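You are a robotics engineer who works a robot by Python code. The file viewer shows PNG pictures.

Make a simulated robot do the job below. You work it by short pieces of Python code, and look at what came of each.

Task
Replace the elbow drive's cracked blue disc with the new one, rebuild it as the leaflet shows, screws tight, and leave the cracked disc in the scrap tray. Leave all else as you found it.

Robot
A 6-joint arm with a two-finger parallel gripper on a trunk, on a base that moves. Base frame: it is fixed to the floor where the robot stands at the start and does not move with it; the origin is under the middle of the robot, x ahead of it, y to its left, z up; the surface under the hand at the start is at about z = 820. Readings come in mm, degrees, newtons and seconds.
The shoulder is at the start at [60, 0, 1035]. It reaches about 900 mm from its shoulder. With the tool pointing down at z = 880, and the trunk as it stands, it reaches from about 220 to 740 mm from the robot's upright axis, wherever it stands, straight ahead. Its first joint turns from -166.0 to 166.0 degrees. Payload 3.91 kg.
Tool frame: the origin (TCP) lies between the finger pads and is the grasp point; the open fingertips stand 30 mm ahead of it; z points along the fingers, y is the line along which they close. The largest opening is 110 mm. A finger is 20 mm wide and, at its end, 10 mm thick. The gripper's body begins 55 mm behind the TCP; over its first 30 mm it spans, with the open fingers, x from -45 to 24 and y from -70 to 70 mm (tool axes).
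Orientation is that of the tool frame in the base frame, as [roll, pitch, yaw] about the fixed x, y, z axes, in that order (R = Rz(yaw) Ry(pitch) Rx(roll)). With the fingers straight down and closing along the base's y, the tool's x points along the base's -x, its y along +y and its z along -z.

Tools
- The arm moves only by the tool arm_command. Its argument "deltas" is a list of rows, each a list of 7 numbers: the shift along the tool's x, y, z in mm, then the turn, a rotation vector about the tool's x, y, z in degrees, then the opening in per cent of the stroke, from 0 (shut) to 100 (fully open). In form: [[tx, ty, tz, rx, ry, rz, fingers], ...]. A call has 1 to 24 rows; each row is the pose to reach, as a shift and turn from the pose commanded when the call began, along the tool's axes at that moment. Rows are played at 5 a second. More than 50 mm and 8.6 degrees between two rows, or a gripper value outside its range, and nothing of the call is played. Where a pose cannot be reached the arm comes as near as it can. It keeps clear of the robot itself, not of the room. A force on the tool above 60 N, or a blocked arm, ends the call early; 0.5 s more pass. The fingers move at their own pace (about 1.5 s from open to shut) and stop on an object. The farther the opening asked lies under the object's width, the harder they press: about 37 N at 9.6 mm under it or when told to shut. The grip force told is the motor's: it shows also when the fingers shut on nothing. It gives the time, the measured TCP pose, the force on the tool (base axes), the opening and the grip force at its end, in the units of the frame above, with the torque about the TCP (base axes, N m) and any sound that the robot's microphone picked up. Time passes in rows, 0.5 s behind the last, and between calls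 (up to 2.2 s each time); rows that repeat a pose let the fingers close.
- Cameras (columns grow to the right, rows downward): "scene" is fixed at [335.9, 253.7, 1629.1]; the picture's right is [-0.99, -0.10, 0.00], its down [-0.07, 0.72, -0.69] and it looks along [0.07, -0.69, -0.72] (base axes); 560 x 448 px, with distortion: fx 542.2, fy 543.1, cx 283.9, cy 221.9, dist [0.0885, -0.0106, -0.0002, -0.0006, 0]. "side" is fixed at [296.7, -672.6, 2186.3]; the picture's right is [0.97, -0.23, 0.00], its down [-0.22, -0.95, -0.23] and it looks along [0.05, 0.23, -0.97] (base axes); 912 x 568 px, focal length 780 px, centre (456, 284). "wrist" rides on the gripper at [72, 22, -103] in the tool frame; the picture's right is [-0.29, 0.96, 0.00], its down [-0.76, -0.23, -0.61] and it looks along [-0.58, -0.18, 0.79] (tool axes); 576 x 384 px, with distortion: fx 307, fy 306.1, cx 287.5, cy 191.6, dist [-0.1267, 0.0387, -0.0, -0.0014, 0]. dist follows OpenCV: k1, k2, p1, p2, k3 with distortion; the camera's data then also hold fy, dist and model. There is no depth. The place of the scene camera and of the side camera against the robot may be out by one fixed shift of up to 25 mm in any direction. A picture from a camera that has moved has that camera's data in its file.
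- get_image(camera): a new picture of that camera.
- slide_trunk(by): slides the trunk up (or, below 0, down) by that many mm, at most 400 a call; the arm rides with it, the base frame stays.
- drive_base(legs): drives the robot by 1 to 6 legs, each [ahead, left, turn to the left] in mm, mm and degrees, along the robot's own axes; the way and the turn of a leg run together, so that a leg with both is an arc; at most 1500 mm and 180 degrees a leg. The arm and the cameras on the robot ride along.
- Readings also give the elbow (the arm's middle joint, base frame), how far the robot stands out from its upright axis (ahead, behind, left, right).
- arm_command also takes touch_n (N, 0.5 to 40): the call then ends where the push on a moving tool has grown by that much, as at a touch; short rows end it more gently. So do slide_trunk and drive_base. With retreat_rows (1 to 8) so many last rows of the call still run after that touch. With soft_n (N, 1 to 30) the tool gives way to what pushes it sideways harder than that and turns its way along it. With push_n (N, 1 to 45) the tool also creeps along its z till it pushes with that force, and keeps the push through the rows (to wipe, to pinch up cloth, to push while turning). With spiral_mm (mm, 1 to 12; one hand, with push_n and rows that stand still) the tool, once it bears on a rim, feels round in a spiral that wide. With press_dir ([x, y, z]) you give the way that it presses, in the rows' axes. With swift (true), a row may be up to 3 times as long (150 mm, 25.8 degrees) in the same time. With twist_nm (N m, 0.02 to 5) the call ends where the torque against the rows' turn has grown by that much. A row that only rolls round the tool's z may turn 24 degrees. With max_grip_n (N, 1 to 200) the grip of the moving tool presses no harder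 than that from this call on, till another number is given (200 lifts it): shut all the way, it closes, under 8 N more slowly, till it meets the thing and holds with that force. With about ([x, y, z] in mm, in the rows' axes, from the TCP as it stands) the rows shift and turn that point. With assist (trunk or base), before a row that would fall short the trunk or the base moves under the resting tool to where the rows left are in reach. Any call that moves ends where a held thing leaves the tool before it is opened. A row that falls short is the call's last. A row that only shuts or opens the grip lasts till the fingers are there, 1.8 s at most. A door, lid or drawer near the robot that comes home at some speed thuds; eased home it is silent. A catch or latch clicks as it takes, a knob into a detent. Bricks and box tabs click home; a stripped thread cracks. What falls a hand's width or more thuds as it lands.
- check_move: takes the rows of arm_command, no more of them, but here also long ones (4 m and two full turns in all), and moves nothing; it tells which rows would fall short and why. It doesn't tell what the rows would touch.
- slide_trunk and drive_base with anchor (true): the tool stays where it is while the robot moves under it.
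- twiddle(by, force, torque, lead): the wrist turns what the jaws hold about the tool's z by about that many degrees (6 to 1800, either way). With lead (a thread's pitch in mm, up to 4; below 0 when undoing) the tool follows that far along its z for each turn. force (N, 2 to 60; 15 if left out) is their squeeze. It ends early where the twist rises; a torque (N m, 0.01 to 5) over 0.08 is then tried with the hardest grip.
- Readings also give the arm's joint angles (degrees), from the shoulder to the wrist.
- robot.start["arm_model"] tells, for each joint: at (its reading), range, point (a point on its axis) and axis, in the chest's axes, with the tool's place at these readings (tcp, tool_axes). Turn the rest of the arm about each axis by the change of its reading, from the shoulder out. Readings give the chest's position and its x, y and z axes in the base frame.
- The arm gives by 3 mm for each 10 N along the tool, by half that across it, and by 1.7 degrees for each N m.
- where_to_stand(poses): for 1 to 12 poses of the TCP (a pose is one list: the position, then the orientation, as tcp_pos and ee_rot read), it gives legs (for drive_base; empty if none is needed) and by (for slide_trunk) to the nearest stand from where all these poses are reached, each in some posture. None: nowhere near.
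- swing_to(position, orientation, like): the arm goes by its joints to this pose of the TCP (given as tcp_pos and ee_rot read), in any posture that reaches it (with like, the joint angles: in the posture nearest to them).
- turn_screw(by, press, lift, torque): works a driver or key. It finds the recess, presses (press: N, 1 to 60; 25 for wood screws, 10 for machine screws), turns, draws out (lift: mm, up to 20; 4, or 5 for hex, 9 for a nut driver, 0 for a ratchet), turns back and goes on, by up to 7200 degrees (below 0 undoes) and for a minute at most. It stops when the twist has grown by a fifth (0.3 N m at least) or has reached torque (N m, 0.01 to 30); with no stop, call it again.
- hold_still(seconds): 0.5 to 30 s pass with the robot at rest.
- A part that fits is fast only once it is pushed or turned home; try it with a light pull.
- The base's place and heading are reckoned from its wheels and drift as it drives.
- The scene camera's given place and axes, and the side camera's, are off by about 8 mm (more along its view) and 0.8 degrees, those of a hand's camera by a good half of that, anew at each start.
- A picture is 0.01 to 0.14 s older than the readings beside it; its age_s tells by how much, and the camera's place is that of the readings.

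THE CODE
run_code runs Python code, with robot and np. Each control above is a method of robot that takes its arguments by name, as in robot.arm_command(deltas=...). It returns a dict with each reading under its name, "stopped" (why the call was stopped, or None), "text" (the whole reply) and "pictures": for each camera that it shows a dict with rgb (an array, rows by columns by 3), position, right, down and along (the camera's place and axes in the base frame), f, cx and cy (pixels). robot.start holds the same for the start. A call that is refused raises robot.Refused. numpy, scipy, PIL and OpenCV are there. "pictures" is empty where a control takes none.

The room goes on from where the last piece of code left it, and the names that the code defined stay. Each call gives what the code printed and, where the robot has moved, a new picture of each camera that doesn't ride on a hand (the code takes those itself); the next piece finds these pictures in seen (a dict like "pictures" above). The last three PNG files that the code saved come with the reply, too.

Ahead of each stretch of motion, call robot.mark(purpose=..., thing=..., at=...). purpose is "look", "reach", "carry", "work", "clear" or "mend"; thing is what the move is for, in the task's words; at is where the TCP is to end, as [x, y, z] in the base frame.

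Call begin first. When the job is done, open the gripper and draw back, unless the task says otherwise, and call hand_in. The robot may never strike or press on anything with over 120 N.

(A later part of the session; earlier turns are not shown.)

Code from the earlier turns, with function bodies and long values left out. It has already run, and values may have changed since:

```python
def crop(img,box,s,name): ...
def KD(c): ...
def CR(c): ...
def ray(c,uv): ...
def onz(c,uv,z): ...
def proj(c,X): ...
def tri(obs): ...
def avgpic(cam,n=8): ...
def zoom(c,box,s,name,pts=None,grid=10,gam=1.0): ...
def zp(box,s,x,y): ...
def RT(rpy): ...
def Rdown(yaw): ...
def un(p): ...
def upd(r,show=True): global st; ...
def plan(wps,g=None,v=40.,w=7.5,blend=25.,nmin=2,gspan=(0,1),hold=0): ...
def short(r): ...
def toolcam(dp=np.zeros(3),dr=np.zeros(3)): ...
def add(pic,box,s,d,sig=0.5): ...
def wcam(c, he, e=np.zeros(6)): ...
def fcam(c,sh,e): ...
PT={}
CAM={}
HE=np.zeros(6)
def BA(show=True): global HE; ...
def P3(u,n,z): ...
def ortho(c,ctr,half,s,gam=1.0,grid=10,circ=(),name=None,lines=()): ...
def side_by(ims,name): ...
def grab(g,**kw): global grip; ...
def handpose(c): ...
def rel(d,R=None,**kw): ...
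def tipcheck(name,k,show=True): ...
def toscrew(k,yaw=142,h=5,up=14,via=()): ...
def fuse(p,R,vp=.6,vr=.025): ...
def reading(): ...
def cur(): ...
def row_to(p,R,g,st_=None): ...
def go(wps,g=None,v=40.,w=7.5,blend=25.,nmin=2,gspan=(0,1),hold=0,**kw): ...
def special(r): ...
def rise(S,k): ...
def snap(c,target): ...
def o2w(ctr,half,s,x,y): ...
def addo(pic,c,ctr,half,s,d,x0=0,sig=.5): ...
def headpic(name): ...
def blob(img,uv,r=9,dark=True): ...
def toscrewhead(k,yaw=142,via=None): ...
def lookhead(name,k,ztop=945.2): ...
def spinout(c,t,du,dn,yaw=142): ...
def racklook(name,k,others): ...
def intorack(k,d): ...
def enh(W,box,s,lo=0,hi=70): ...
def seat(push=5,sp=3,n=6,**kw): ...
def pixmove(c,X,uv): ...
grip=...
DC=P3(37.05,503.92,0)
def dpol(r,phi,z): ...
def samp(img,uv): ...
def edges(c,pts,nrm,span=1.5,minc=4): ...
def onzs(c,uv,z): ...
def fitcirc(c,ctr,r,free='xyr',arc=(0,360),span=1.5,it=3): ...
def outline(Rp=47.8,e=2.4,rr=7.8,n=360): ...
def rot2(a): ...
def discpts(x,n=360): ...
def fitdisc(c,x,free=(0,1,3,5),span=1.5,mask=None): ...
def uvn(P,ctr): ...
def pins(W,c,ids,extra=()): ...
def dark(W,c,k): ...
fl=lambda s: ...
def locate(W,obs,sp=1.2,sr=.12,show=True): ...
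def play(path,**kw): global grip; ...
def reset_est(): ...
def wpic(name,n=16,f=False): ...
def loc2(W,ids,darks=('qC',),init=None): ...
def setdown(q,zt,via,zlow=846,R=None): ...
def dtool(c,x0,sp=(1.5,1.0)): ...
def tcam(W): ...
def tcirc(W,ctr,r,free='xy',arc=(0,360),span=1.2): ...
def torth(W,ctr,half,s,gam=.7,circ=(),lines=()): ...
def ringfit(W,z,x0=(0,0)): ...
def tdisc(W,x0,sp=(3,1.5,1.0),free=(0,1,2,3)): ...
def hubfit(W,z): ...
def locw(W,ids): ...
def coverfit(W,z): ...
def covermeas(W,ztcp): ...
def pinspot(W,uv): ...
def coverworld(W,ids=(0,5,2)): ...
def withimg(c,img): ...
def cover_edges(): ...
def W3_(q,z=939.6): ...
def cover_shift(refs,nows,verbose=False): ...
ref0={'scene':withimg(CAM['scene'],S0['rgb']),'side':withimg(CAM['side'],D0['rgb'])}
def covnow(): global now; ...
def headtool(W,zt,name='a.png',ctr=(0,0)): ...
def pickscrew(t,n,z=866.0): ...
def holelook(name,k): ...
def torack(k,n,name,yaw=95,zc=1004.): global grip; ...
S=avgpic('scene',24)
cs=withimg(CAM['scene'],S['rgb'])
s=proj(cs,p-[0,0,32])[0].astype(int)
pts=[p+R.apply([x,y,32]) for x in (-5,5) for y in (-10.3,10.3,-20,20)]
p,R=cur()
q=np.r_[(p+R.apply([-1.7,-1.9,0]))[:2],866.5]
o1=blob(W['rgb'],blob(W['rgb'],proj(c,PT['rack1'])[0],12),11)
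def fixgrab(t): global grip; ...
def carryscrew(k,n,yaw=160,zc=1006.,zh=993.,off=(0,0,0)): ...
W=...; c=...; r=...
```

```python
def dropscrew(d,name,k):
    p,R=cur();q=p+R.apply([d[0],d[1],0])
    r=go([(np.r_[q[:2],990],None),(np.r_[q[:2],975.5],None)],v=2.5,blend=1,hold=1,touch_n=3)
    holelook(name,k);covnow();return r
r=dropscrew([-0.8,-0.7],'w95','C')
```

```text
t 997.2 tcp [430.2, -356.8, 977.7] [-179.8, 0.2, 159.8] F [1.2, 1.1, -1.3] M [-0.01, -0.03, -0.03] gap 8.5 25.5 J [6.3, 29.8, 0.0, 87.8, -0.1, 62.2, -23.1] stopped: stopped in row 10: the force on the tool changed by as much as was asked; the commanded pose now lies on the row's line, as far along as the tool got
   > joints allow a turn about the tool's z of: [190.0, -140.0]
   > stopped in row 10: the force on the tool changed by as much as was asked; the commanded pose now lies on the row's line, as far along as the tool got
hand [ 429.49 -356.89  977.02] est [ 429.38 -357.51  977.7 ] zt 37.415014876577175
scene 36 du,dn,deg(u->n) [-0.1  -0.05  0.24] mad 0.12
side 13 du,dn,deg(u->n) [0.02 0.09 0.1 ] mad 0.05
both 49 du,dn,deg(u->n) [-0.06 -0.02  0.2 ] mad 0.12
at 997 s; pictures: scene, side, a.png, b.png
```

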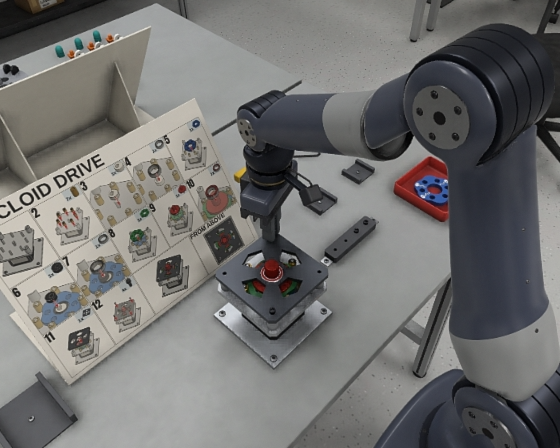

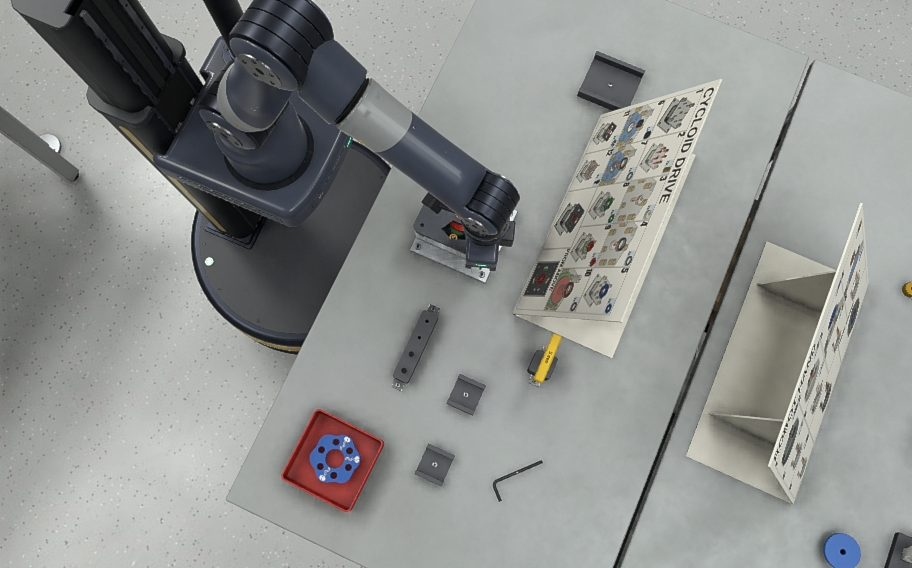

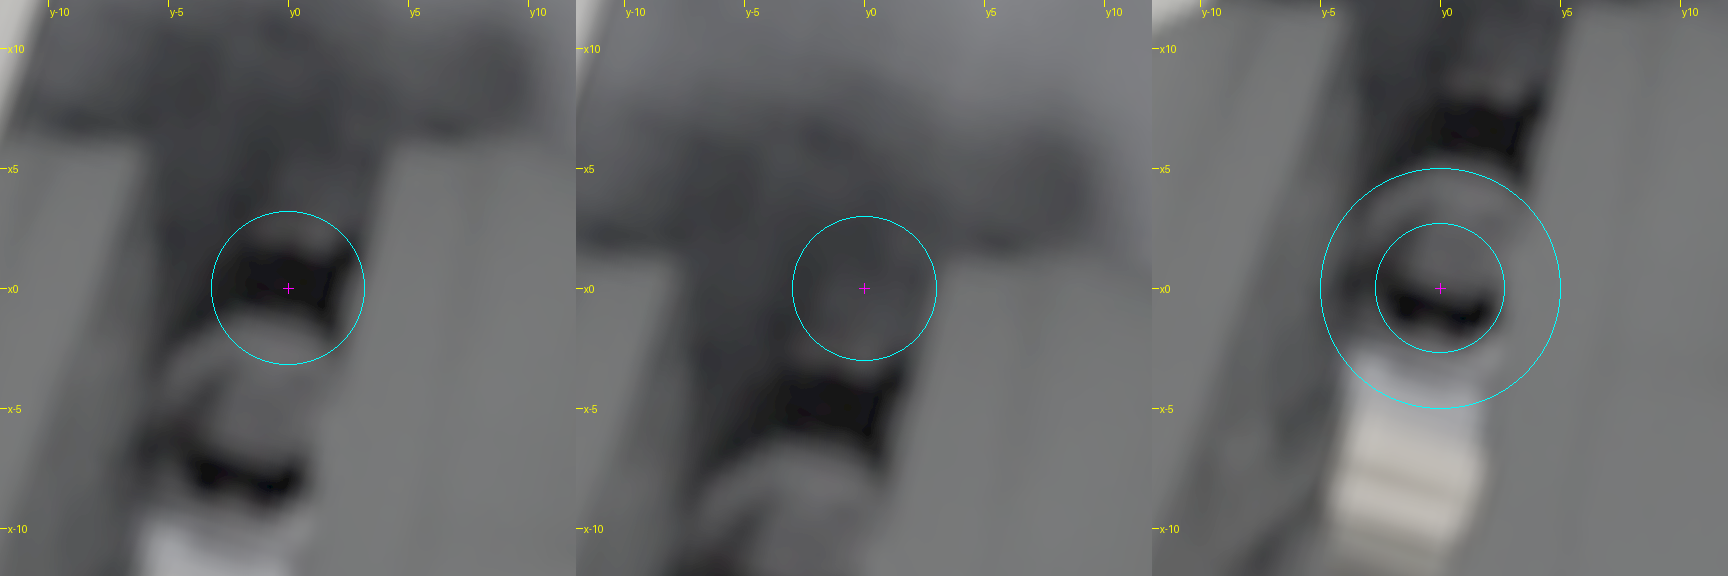

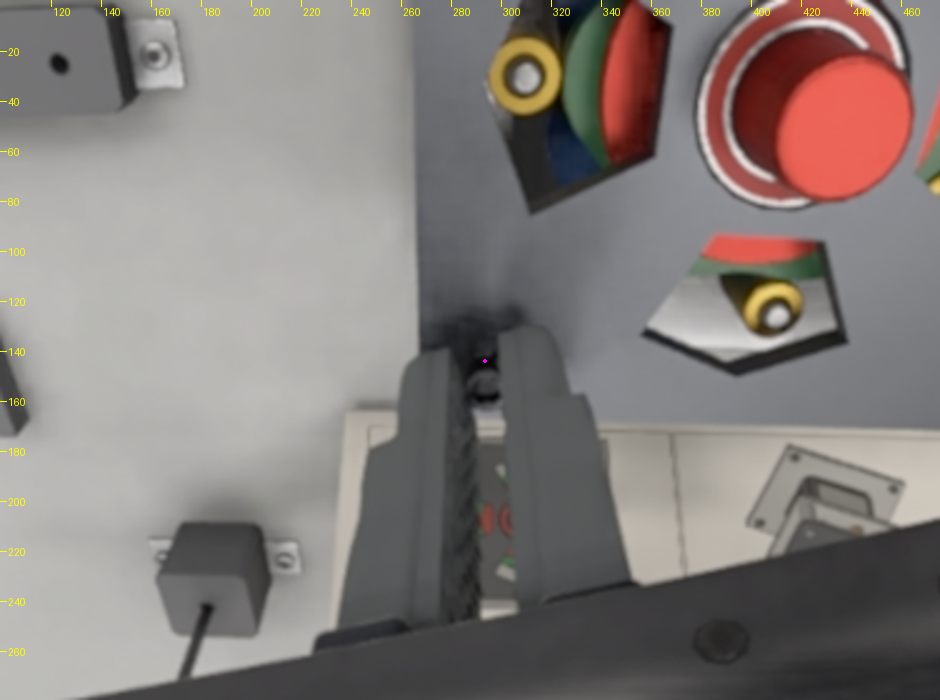

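```python
def tri2(a,b):
    A=[];B=[]
    for c,uv in ((CAM['scene'],a),(CAM['side'],b)):
        o,d=ray(c,uv);d=d/np.linalg.norm(d);M=np.eye(3)-np.outer(d,d);A.append(M);B.append(M@o)
    return np.linalg.lstsq(np.vstack(A),np.concatenate(B),rcond=None)[0]
X=tri2((194,99),(627,321));print('leaflet top corner',X,un(X))
X=tri2((250,216),(517,313));print('leaflet foot',X,un(X),'C',un(PT['qC']),'B',un(PT['qB']))
```

```text
leaflet top corner [ 588.03 -544.08 1078.13] [ -66.72  798.34 1078.13]
leaflet foot [ 475.25 -460.66  876.11] [-70.41 658.11 876.11] C [-16.94 557.53 931.55] B [ 90.66 557.91 931.55]
at 997 s; pictures: none, as the robot has not moved
```

```python
p,R=cur()
robot.mark(purpose='work',thing='cover screw 2',at=[float(p[0]),float(p[1]),974.])
r=special(robot.twiddle(by=1280,force=15,lead=1.0))
c=headpic('w96')
x=covnow()
```

```text
t 1060.2 tcp [428.8, -356.0, 976.2] [179.8, 0.9, -9.8] F [0.2, 0.2, -0.1] M [-0.02, -0.01, -0.01] gap 15.5 0.1 J [5.9, 30.2, 0.0, 87.5, -0.8, 62.9, 147.3] stopped: None
   > mean force: [-0.42, 0.34, -0.46]
   > fingers rolled: 1250.0
   > strokes: 8
scene 36 du,dn,deg(u->n) [-0.13 -0.07  0.23] mad 0.15
side 13 du,dn,deg(u->n) [ 0.28 -0.19 -0.27] mad 0.05
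both 49 du,dn,deg(u->n) [-0.08 -0.07  0.21] mad 0.15
at 1060 s; pictures: scene, side, a.png
```

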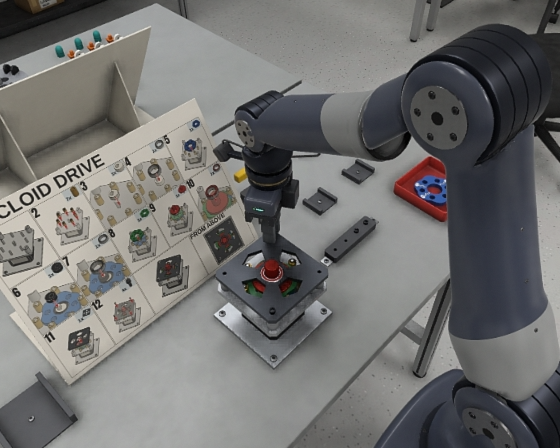

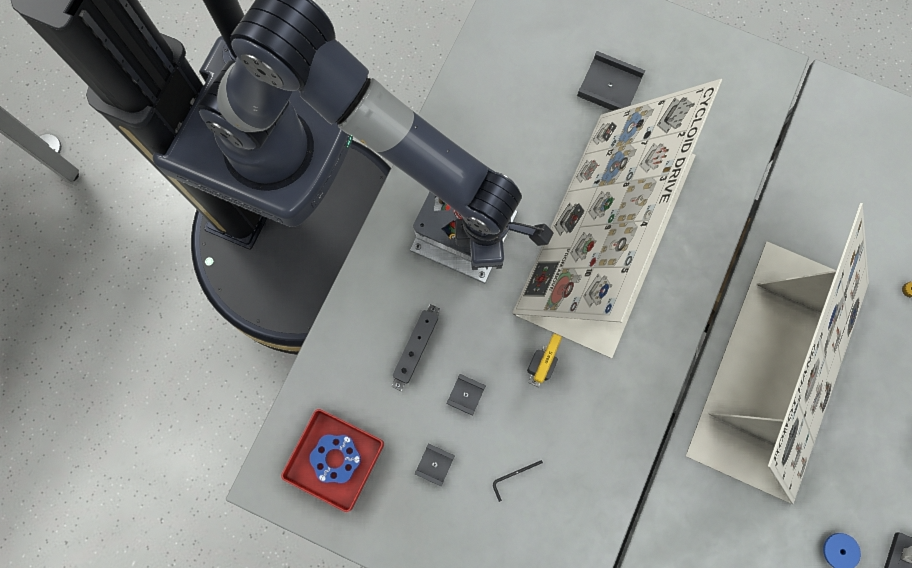

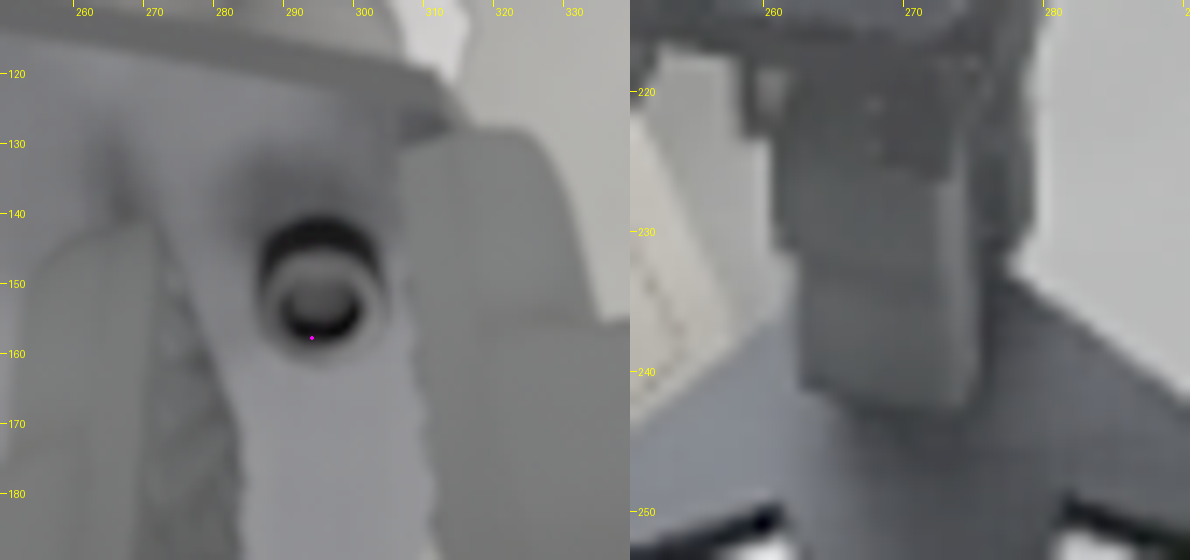

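```python
W=torack('rack3',3,'w97',yaw=90)
c=wcam(W,HE)
ob=[(k,blob(W['rgb'],blob(W['rgb'],proj(c,PT[k])[0],12),11)) for k in ('rack1','rack2')]
c=locate(W,ob,sp=1.5);t=c['R'].inv().apply(PT['rack3']+[0,0,6]-c['tcp']);print(c['tcp'],cur()[0],t)
headtool(W,t[2])
S=avgpic('scene',24);cs=withimg(CAM['scene'],S['rgb'])
def headrow(cs,name='b.png'):
    ims=[]
    for k in 'ABCD':
        s=proj(cs,np.r_[PT['q'+k][:2],943])[0].astype(int)
        ims.append(zoom(cs,(s[0]-8,s[1]-9,s[0]+9,s[1]+9),18,name,gam=.6,grid=0,pts=proj(cs,[np.r_[PT['q'+k][:2],z] for z in (939.6,945.6,951.6)])))
    side_by(ims,name)
headrow(cs);headrow(ref0['scene'],'c.png')
```

```text
t 1064.1 tcp [276.1, -478.6, 885.0] [179.7, 0.1, 89.8] F [0.4, 0.3, -0.9] M [0.01, -0.01, 0.03] gap 20.7 0.1 J [31.6, 40.9, 0.0, 89.1, 0.4, 49.7, 21.5] stopped: None
   > mean force: [0.22, 0.03, -0.12]
   > joints allow a turn about the tool's z of: [150.0, -190.0]
   reading-aim [-0.41  0.86  1.  ] [-0.1 -0.3 -0.2]
by pose [-0.6   0.5  44.98] zt 45.014983296813284
pose fix [ 1.35  1.9  -0.6   0.01 -0.    0.  ] res [-0.06 -0.01  0.1  -0.09]
[ 277.04 -476.83  883.95] [ 276.39 -479.21  884.29] [-2.51 -0.83 44.38]
at 1064 s; pictures: scene, side, a.png, b.png, c.png
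```

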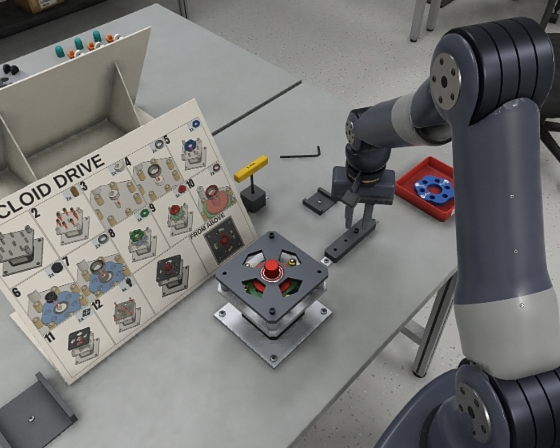

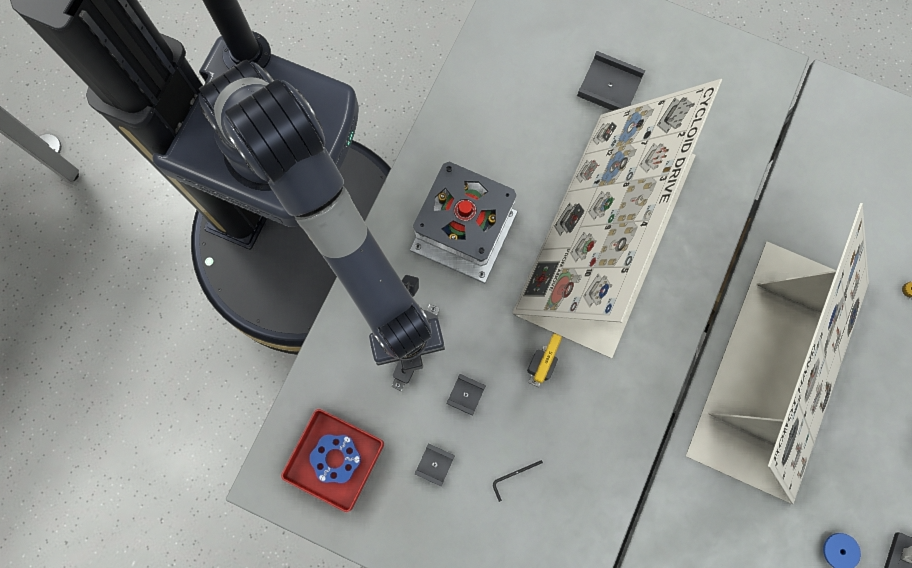

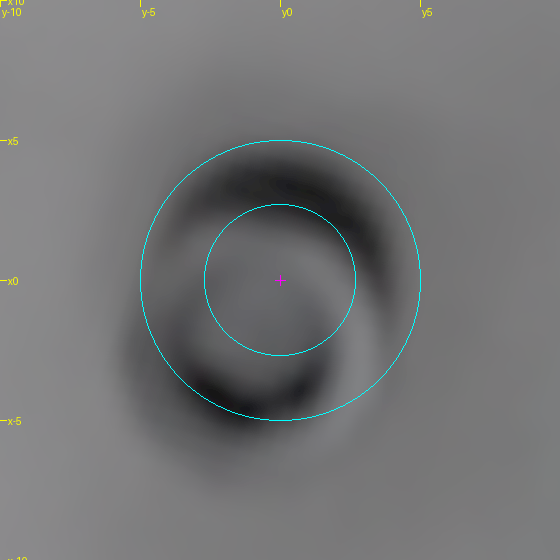

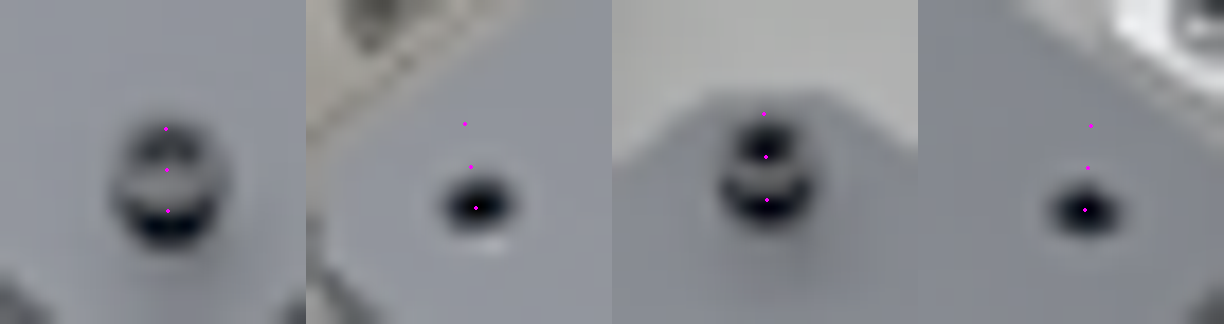

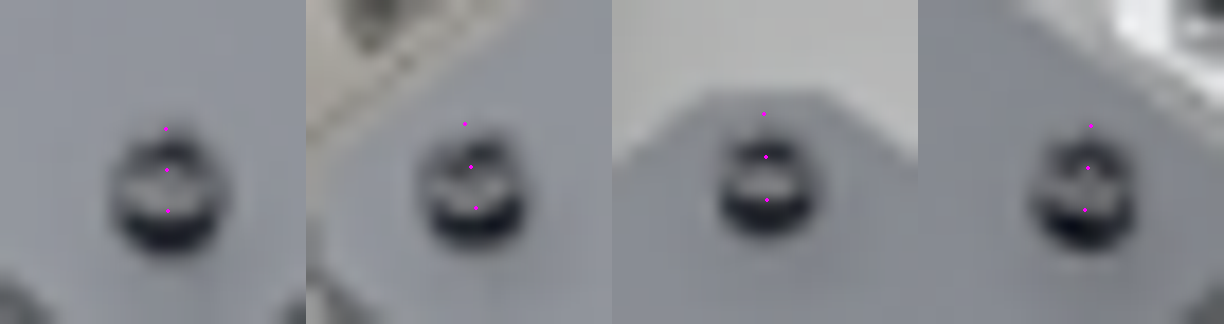

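```python
def downlook(t,n,k,name,marks):
    p,R=cur();q=np.r_[(p+R.apply([t[0],t[1],0]))[:2],p[2]-(t[2]-26.3)]
    robot.mark(purpose='reach',thing='cover screw %d'%n,at=[float(x) for x in q])
    go([(np.r_[q[:2],876],None),(q,None)],v=6,blend=3,hold=1,touch_n=3)
    W=wpic(name);c=wcam(W,HE)
    ob=[(m,blob(W['rgb'],blob(W['rgb'],proj(c,PT[m])[0],13),12)) for m in marks]
    c=locate(W,ob,sp=1.5);t=c['R'].inv().apply(PT[k]+[0,0,6]-c['tcp']);print(c['tcp'],cur()[0],t)
    headtool(W,t[2]);return t
t=downlook([-2.2,-0.8,44.4],3,'rack3','w98',('rack1','rack2'))
```

```text
t 1065.7 tcp [275.7, -482.2, 866.3] [179.7, 0.1, 89.8] F [0.3, -0.2, 0.4] M [-0.04, -0.06, -0.02] gap 20.7 0.0 J [31.9, 43.5, 0.0, 88.8, 0.4, 47.5, 21.2] stopped: None
   > joints allow a turn about the tool's z of: [150.0, -190.0]
   reading-aim [ 0.11 -0.79  0.11] [-0.08 -0.24 -0.16]
pose fix [ 1.25  1.66 -0.88  0.   -0.   -0.  ] res [ 0.01  0.07  0.02 -0.17]
[ 276.1  -480.94  865.58] [ 275.61 -481.59  866.21] [ 1.55  0.24 26.01]
at 1066 s; pictures: scene, side, a.png
```

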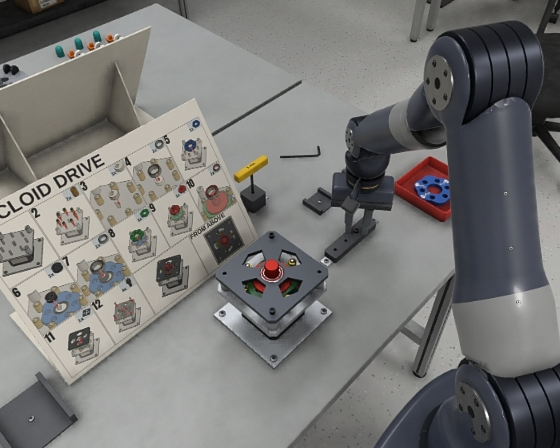

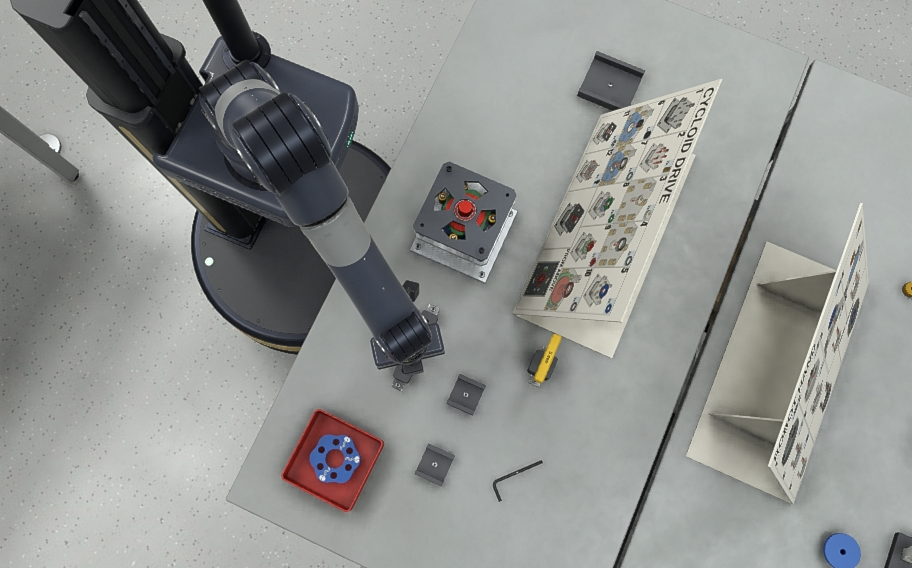

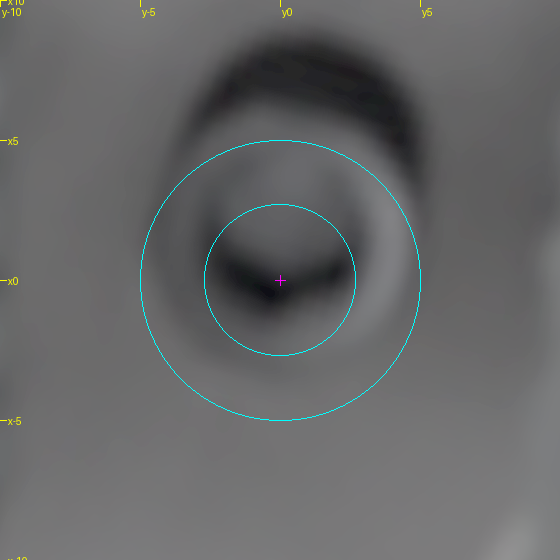

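```python
r=fixgrab([1.3,0.1])
if 6.5<r['finger_gap']<10.5:
    r=carryscrew('B',3,yaw=165)
    W,c=holelook('w99','B')
```

```text
t 1066.3 tcp [274.1, -480.8, 866.3] [179.7, 0.1, 89.8] F [-1.0, -0.7, -0.2] M [-0.02, 0.0, 0.01] gap 20.7 0.4 J [31.8, 43.3, 0.0, 89.1, 0.3, 47.3, 21.3] stopped: None
   > joints allow a turn about the tool's z of: [150.0, -190.0]
   reading-aim [-1.62 -0.51  0.09] [-0.07 -0.2  -0.13]
t 1067.4 tcp [275.1, -479.1, 865.1] [179.9, 0.0, 89.7] F [-0.1, 0.2, 1.1] M [0.0, 0.01, 0.03] gap 8.5 27.1 J [31.7, 43.3, 0.0, 89.1, 0.2, 47.5, 21.5] stopped: None
   > mean force: [0.01, -0.1, 0.14]
   > joints allow a turn about the tool's z of: [150.0, -190.0]
t 1071.9 tcp [496.6, -271.4, 993.9] [-180.0, 0.2, 165.0] F [0.0, 0.5, -0.4] M [0.05, 0.01, 0.05] gap 8.5 26.4 J [-7.7, 29.0, 0.0, 85.9, 0.1, 64.8, -14.2] stopped: None
   > mean force: [-0.07, -0.1, -0.28]
   > joints allow a turn about the tool's z of: [180.0, -150.0]
   reading-aim [1.15 0.64 0.9 ] [-0.05 -0.19 -0.  ]
hand [ 496.36 -271.72  993.68] est [ 495.71 -271.9   993.2 ] zt 54.08143563389274
at 1072 s; pictures: scene, side, a.png, b.png
```

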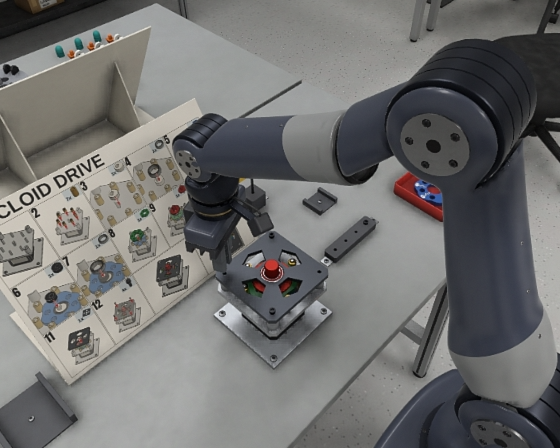

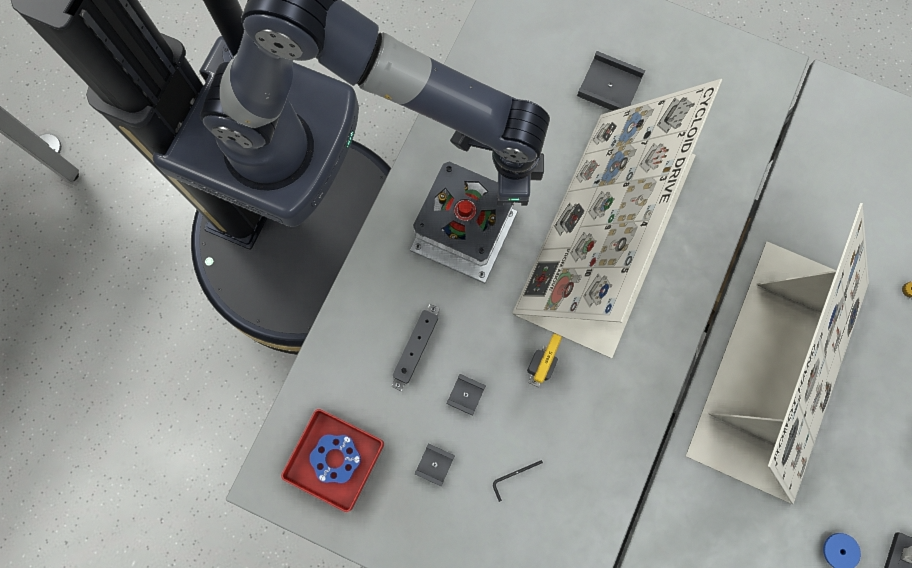

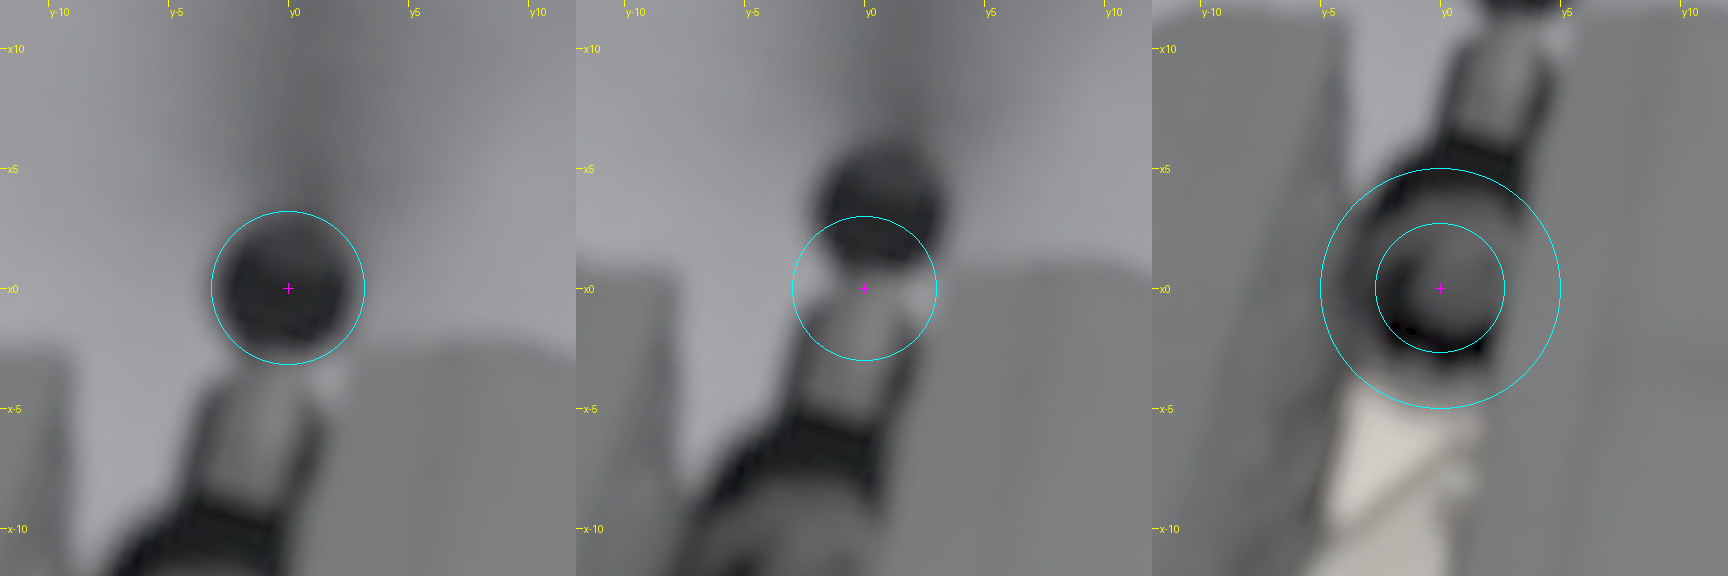

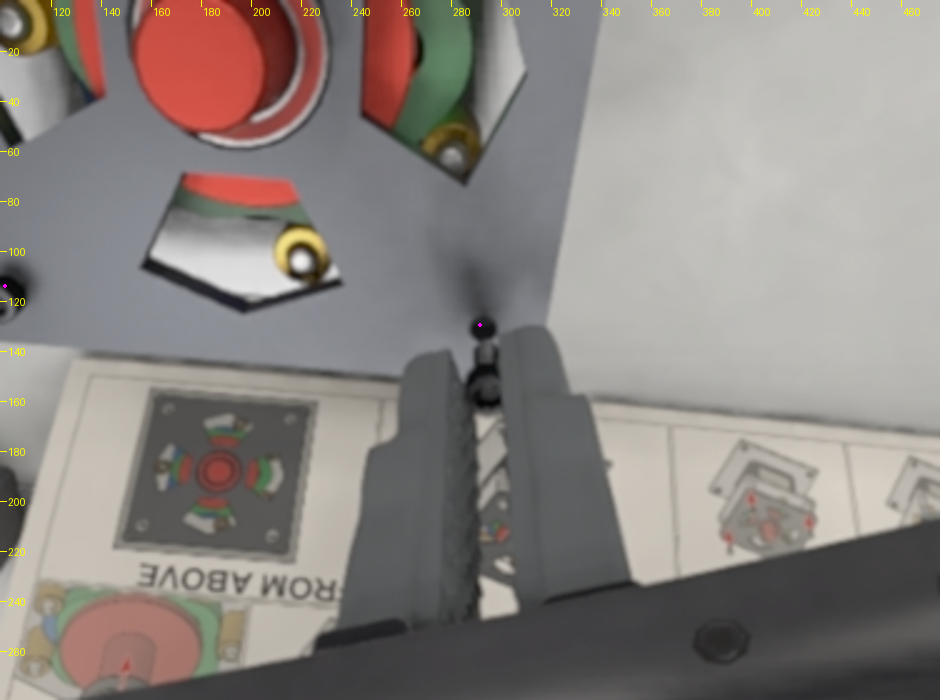

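```python
r=dropscrew([1.4,-0.1],'w100','B')
```

```text
t 1074.3 tcp [493.8, -271.4, 976.8] [-180.0, 0.3, 165.0] F [1.3, 1.1, -0.7] M [0.03, -0.01, 0.03] gap 8.5 27.2 J [-7.6, 30.1, 0.0, 87.4, 0.1, 62.2, -14.3] stopped: stopped in row 10: the force on the tool changed by as much as was asked; the commanded pose now lies on the row's line, as far along as the tool got
   > joints allow a turn about the tool's z of: [180.0, -150.0]
   > stopped in row 10: the force on the tool changed by as much as was asked; the commanded pose now lies on the row's line, as far along as the tool got
hand [ 493.72 -271.91  977.1 ] est [ 494.33 -271.63  976.81] zt 37.50060095393303
scene 36 du,dn,deg(u->n) [-0.09 -0.13  0.29] mad 0.05
side 39 du,dn,deg(u->n) [-0.06 -0.16  0.24] mad 0.16
both 75 du,dn,deg(u->n) [-0.09 -0.15  0.27] mad 0.07
at 1074 s; pictures: scene, side, a.png, b.png
```

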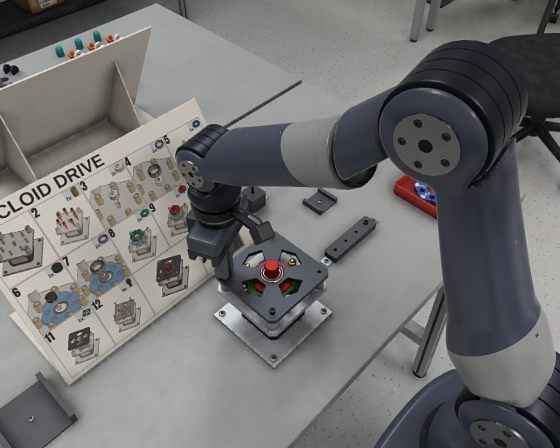

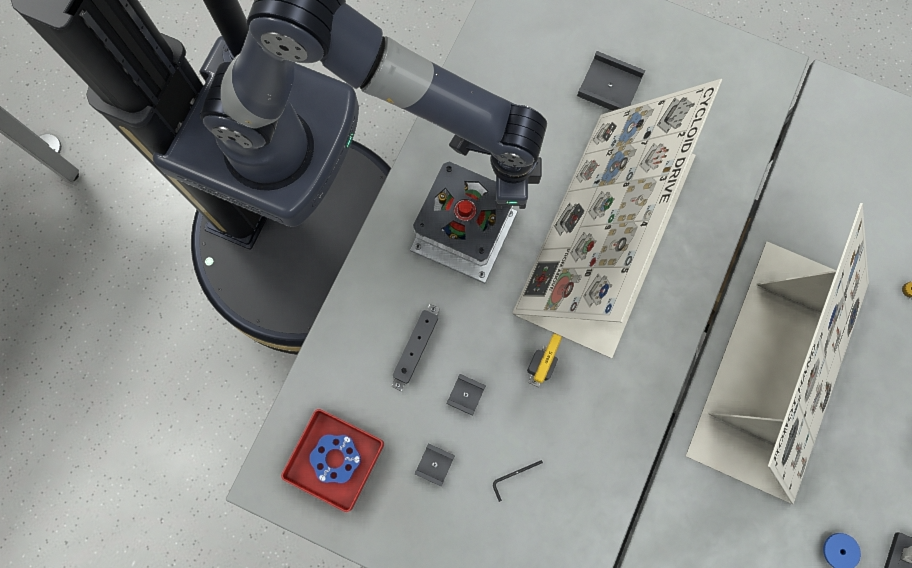

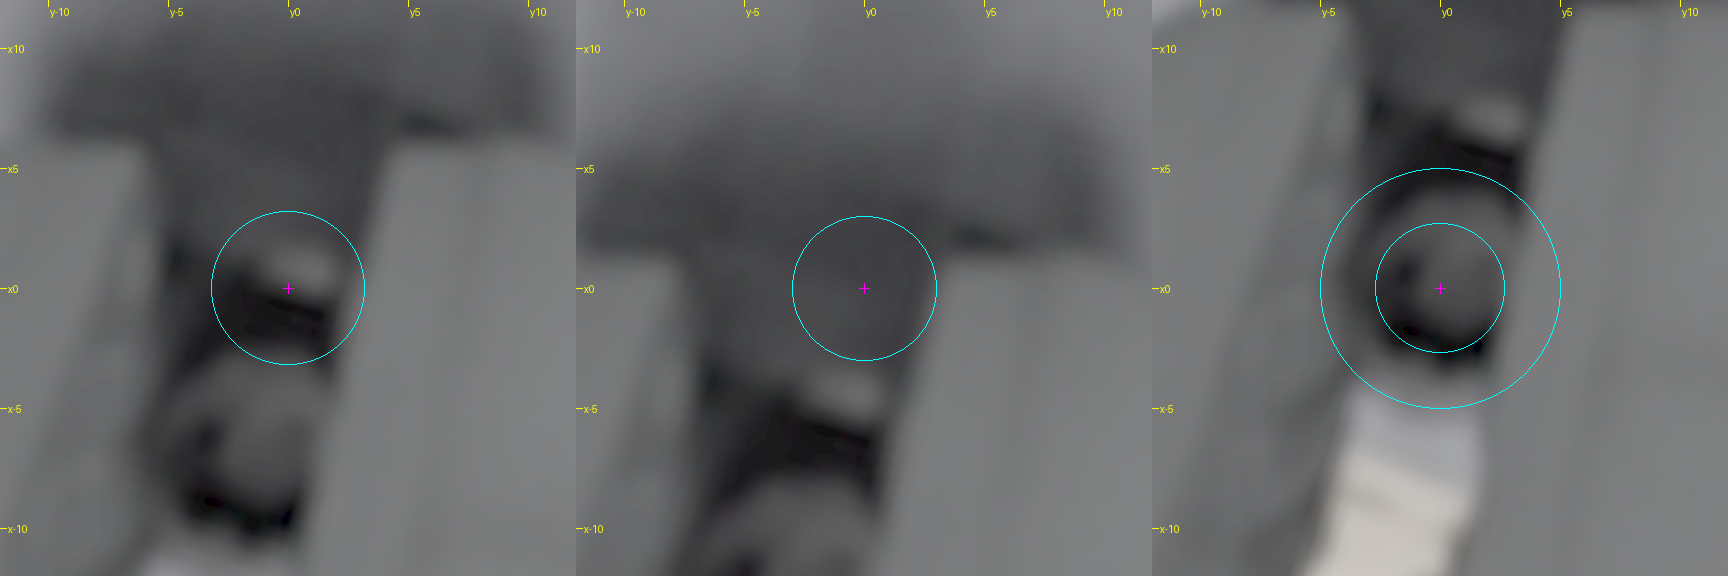

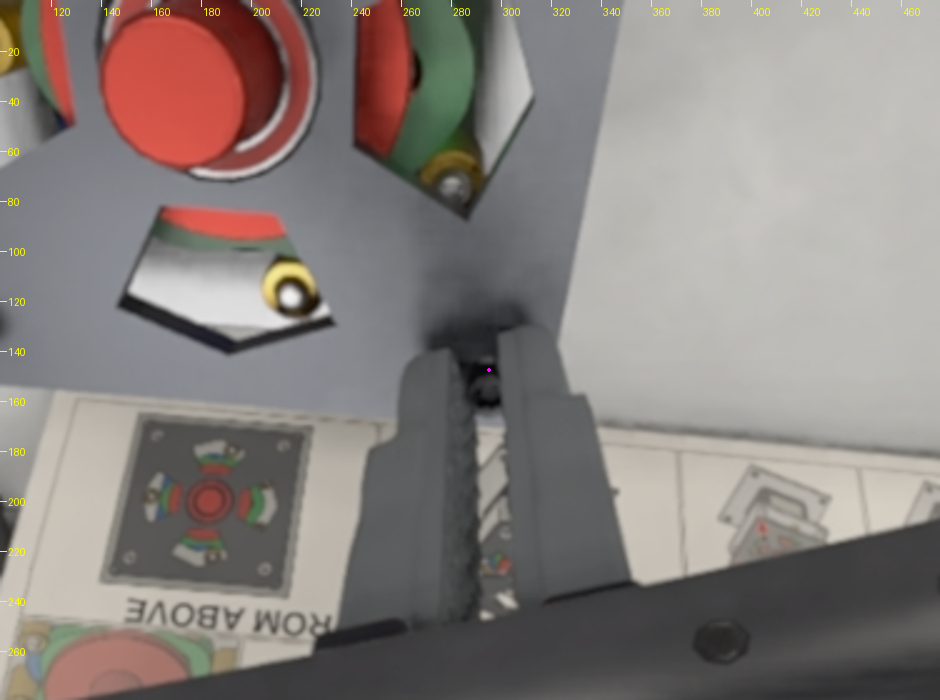

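```python
p,R=cur()
robot.mark(purpose='work',thing='cover screw 3',at=[float(p[0]),float(p[1]),973.5])
r=special(robot.twiddle(by=1280,force=15,lead=1.0))
c=headpic('w101')
x=covnow()
```

```text
t 1136.1 tcp [494.5, -271.4, 975.1] [-179.4, -0.4, 3.7] F [-0.2, 0.4, 0.2] M [-0.02, -0.02, 0.01] gap 15.4 0.0 J [-7.3, 30.5, 0.0, 87.2, 0.7, 62.3, 146.4] stopped: None
   > mean force: [-0.02, -0.04, -0.31]
   > fingers rolled: 1240.0
   > strokes: 8
scene 38 du,dn,deg(u->n) [-0.12 -0.13  0.25] mad 0.06
side 37 du,dn,deg(u->n) [-0.01 -0.19  0.19] mad 0.14
both 75 du,dn,deg(u->n) [-0.08 -0.16  0.23] mad 0.08
at 1136 s; pictures: scene, side, a.png
```

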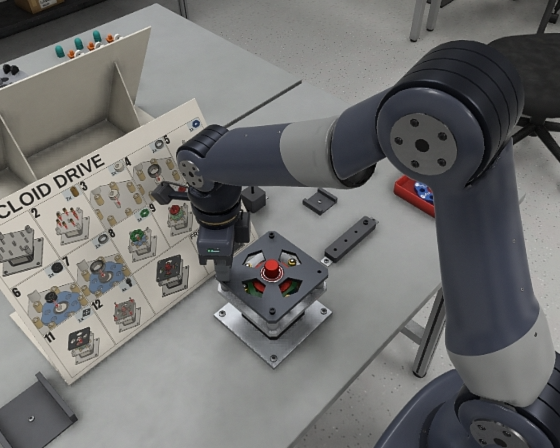

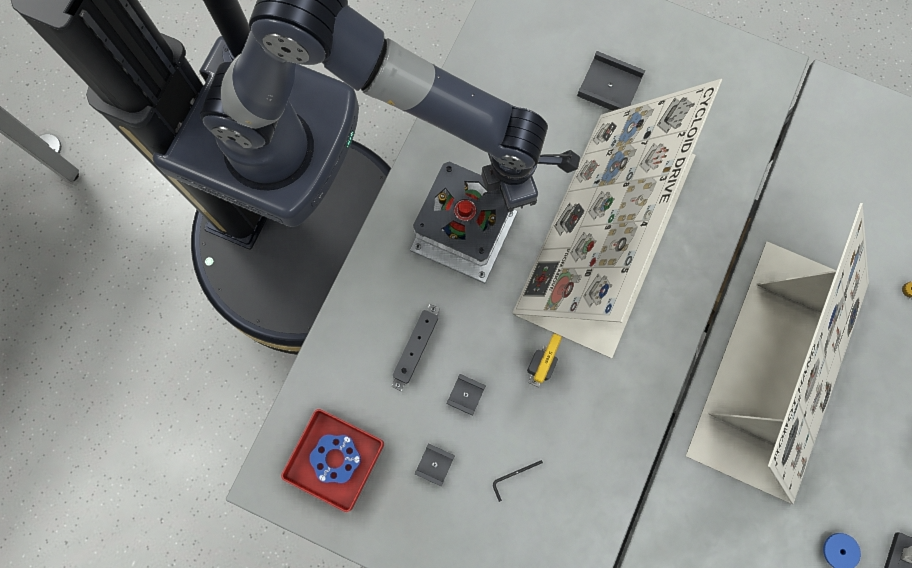

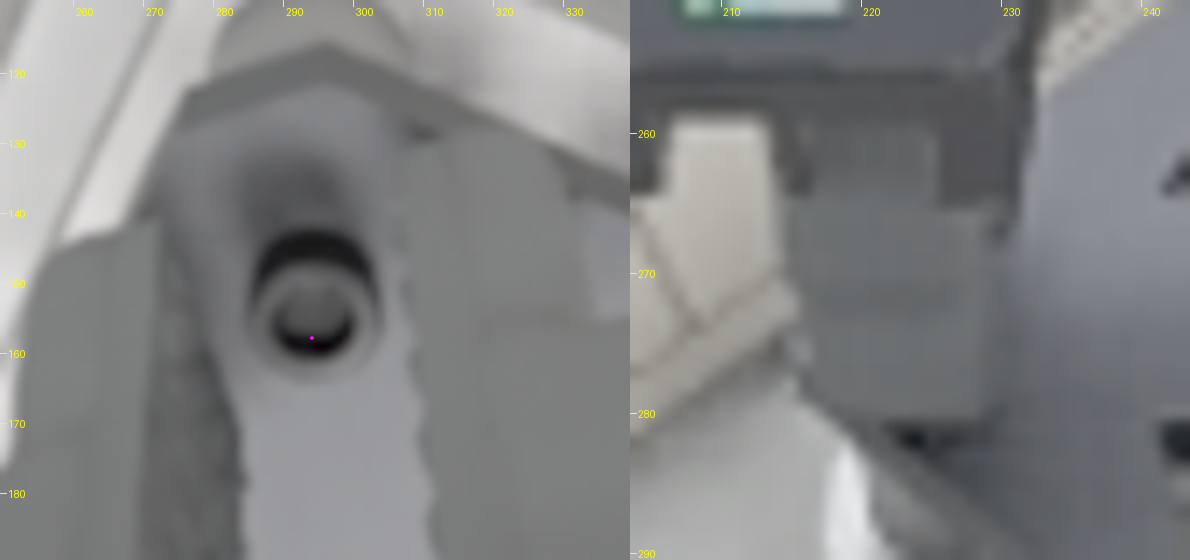

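```python
W=torack('rack4',4,'w102',yaw=90)
c=wcam(W,HE)
ob=[(k,blob(W['rgb'],blob(W['rgb'],proj(c,PT[k])[0],12),11)) for k in ('rack2','rack3')]
c=locate(W,ob,sp=1.5);t=c['R'].inv().apply(PT['rack4']+[0,0,6]-c['tcp']);print(c['tcp'],cur()[0],t)
headtool(W,t[2])
headrow(withimg(CAM['scene'],avgpic('scene',24)['rgb']))
```

```text
t 1140.5 tcp [258.1, -505.0, 885.3] [-179.5, 0.0, 89.7] F [-0.5, -1.4, 0.2] M [0.0, 0.0, 0.03] gap 20.4 0.2 J [34.6, 43.1, 0.0, 84.9, -0.5, 52.1, 19.0] stopped: None
   > mean force: [0.19, 0.32, -0.02]
   > joints allow a turn about the tool's z of: [150.0, -190.0]
   reading-aim [ 1.28 -0.54  1.3 ] [ 0.   0.5 -0.3]
by pose [ 0.23  0.1  45.29] zt 45.32396243523431
pose fix [ 0.89  1.69  0.13  0.01 -0.    0.  ] res [ 0.04 -0.13 -0.02  0.07]
[ 257.94 -502.96  885.18] [ 257.22 -504.63  884.41] [-1.47 -0.79 45.43]
at 1141 s; pictures: scene, side, a.png, b.png
```

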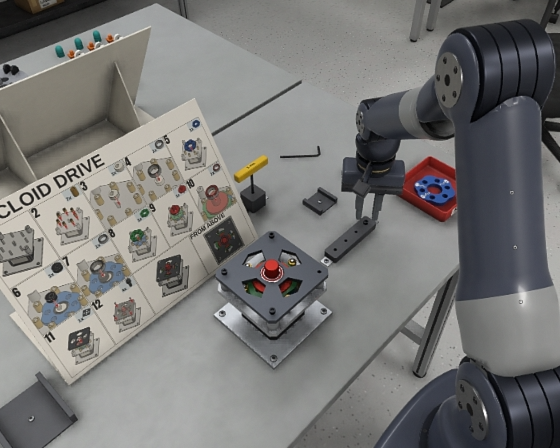

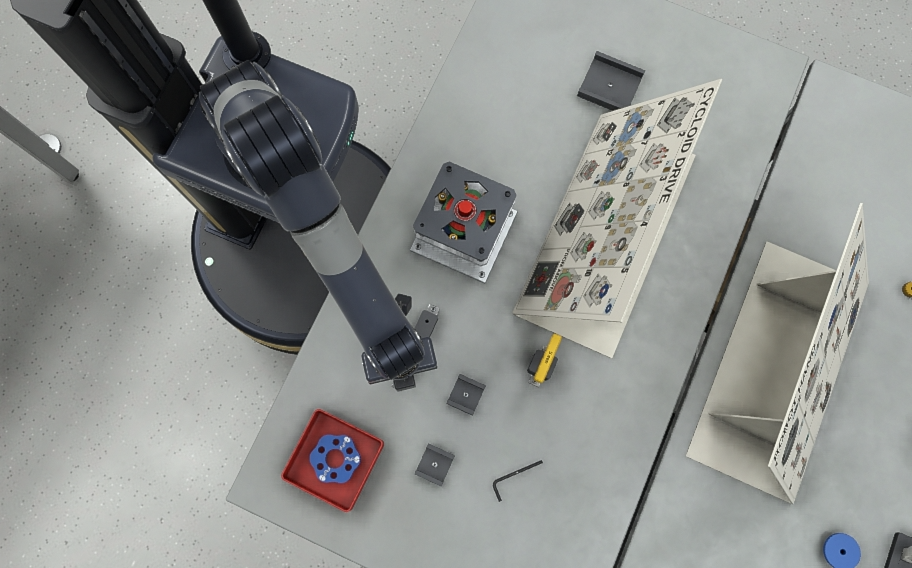

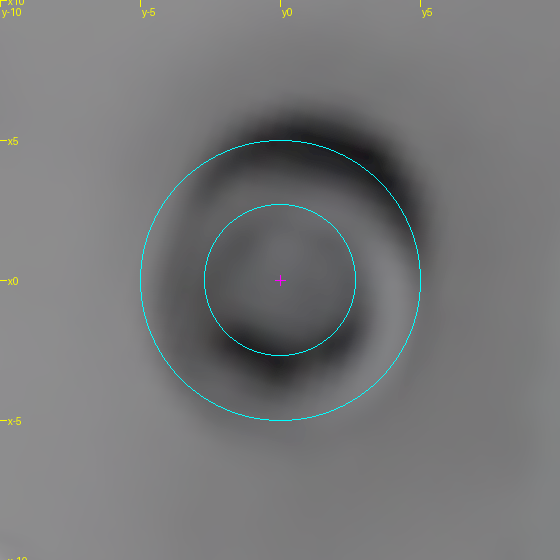

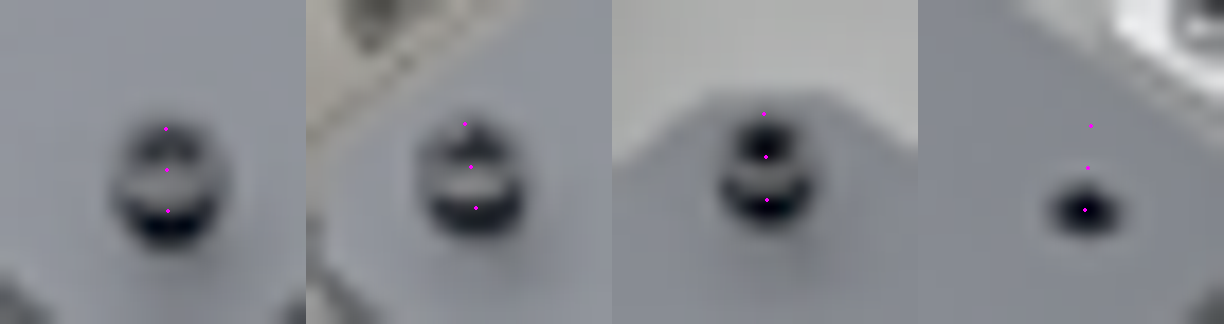

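```python
t=downlook([0.8,0.1,45.4],4,'rack4','w103',('rack2','rack3'))
```

```text
t 1142.1 tcp [255.7, -502.7, 866.4] [-179.5, -0.1, 89.7] F [0.8, -0.3, -0.2] M [0.01, 0.02, -0.01] gap 20.4 0.1 J [34.6, 45.1, 0.0, 85.6, -0.6, 49.5, 19.0] stopped: None
   > joints allow a turn about the tool's z of: [150.0, -190.0]
   reading-aim [-1.62  1.13  1.09] [ 0.1   0.4  -0.24]
pose fix [ 2.36  1.65  0.13  0.01 -0.01 -0.  ] res [ 0.1  -0.09 -0.04  0.03]
[ 257.56 -501.43  866.44] [ 256.92 -503.55  865.58] [-3.04 -0.5  26.68]
at 1142 s; pictures: scene, side, a.png
```

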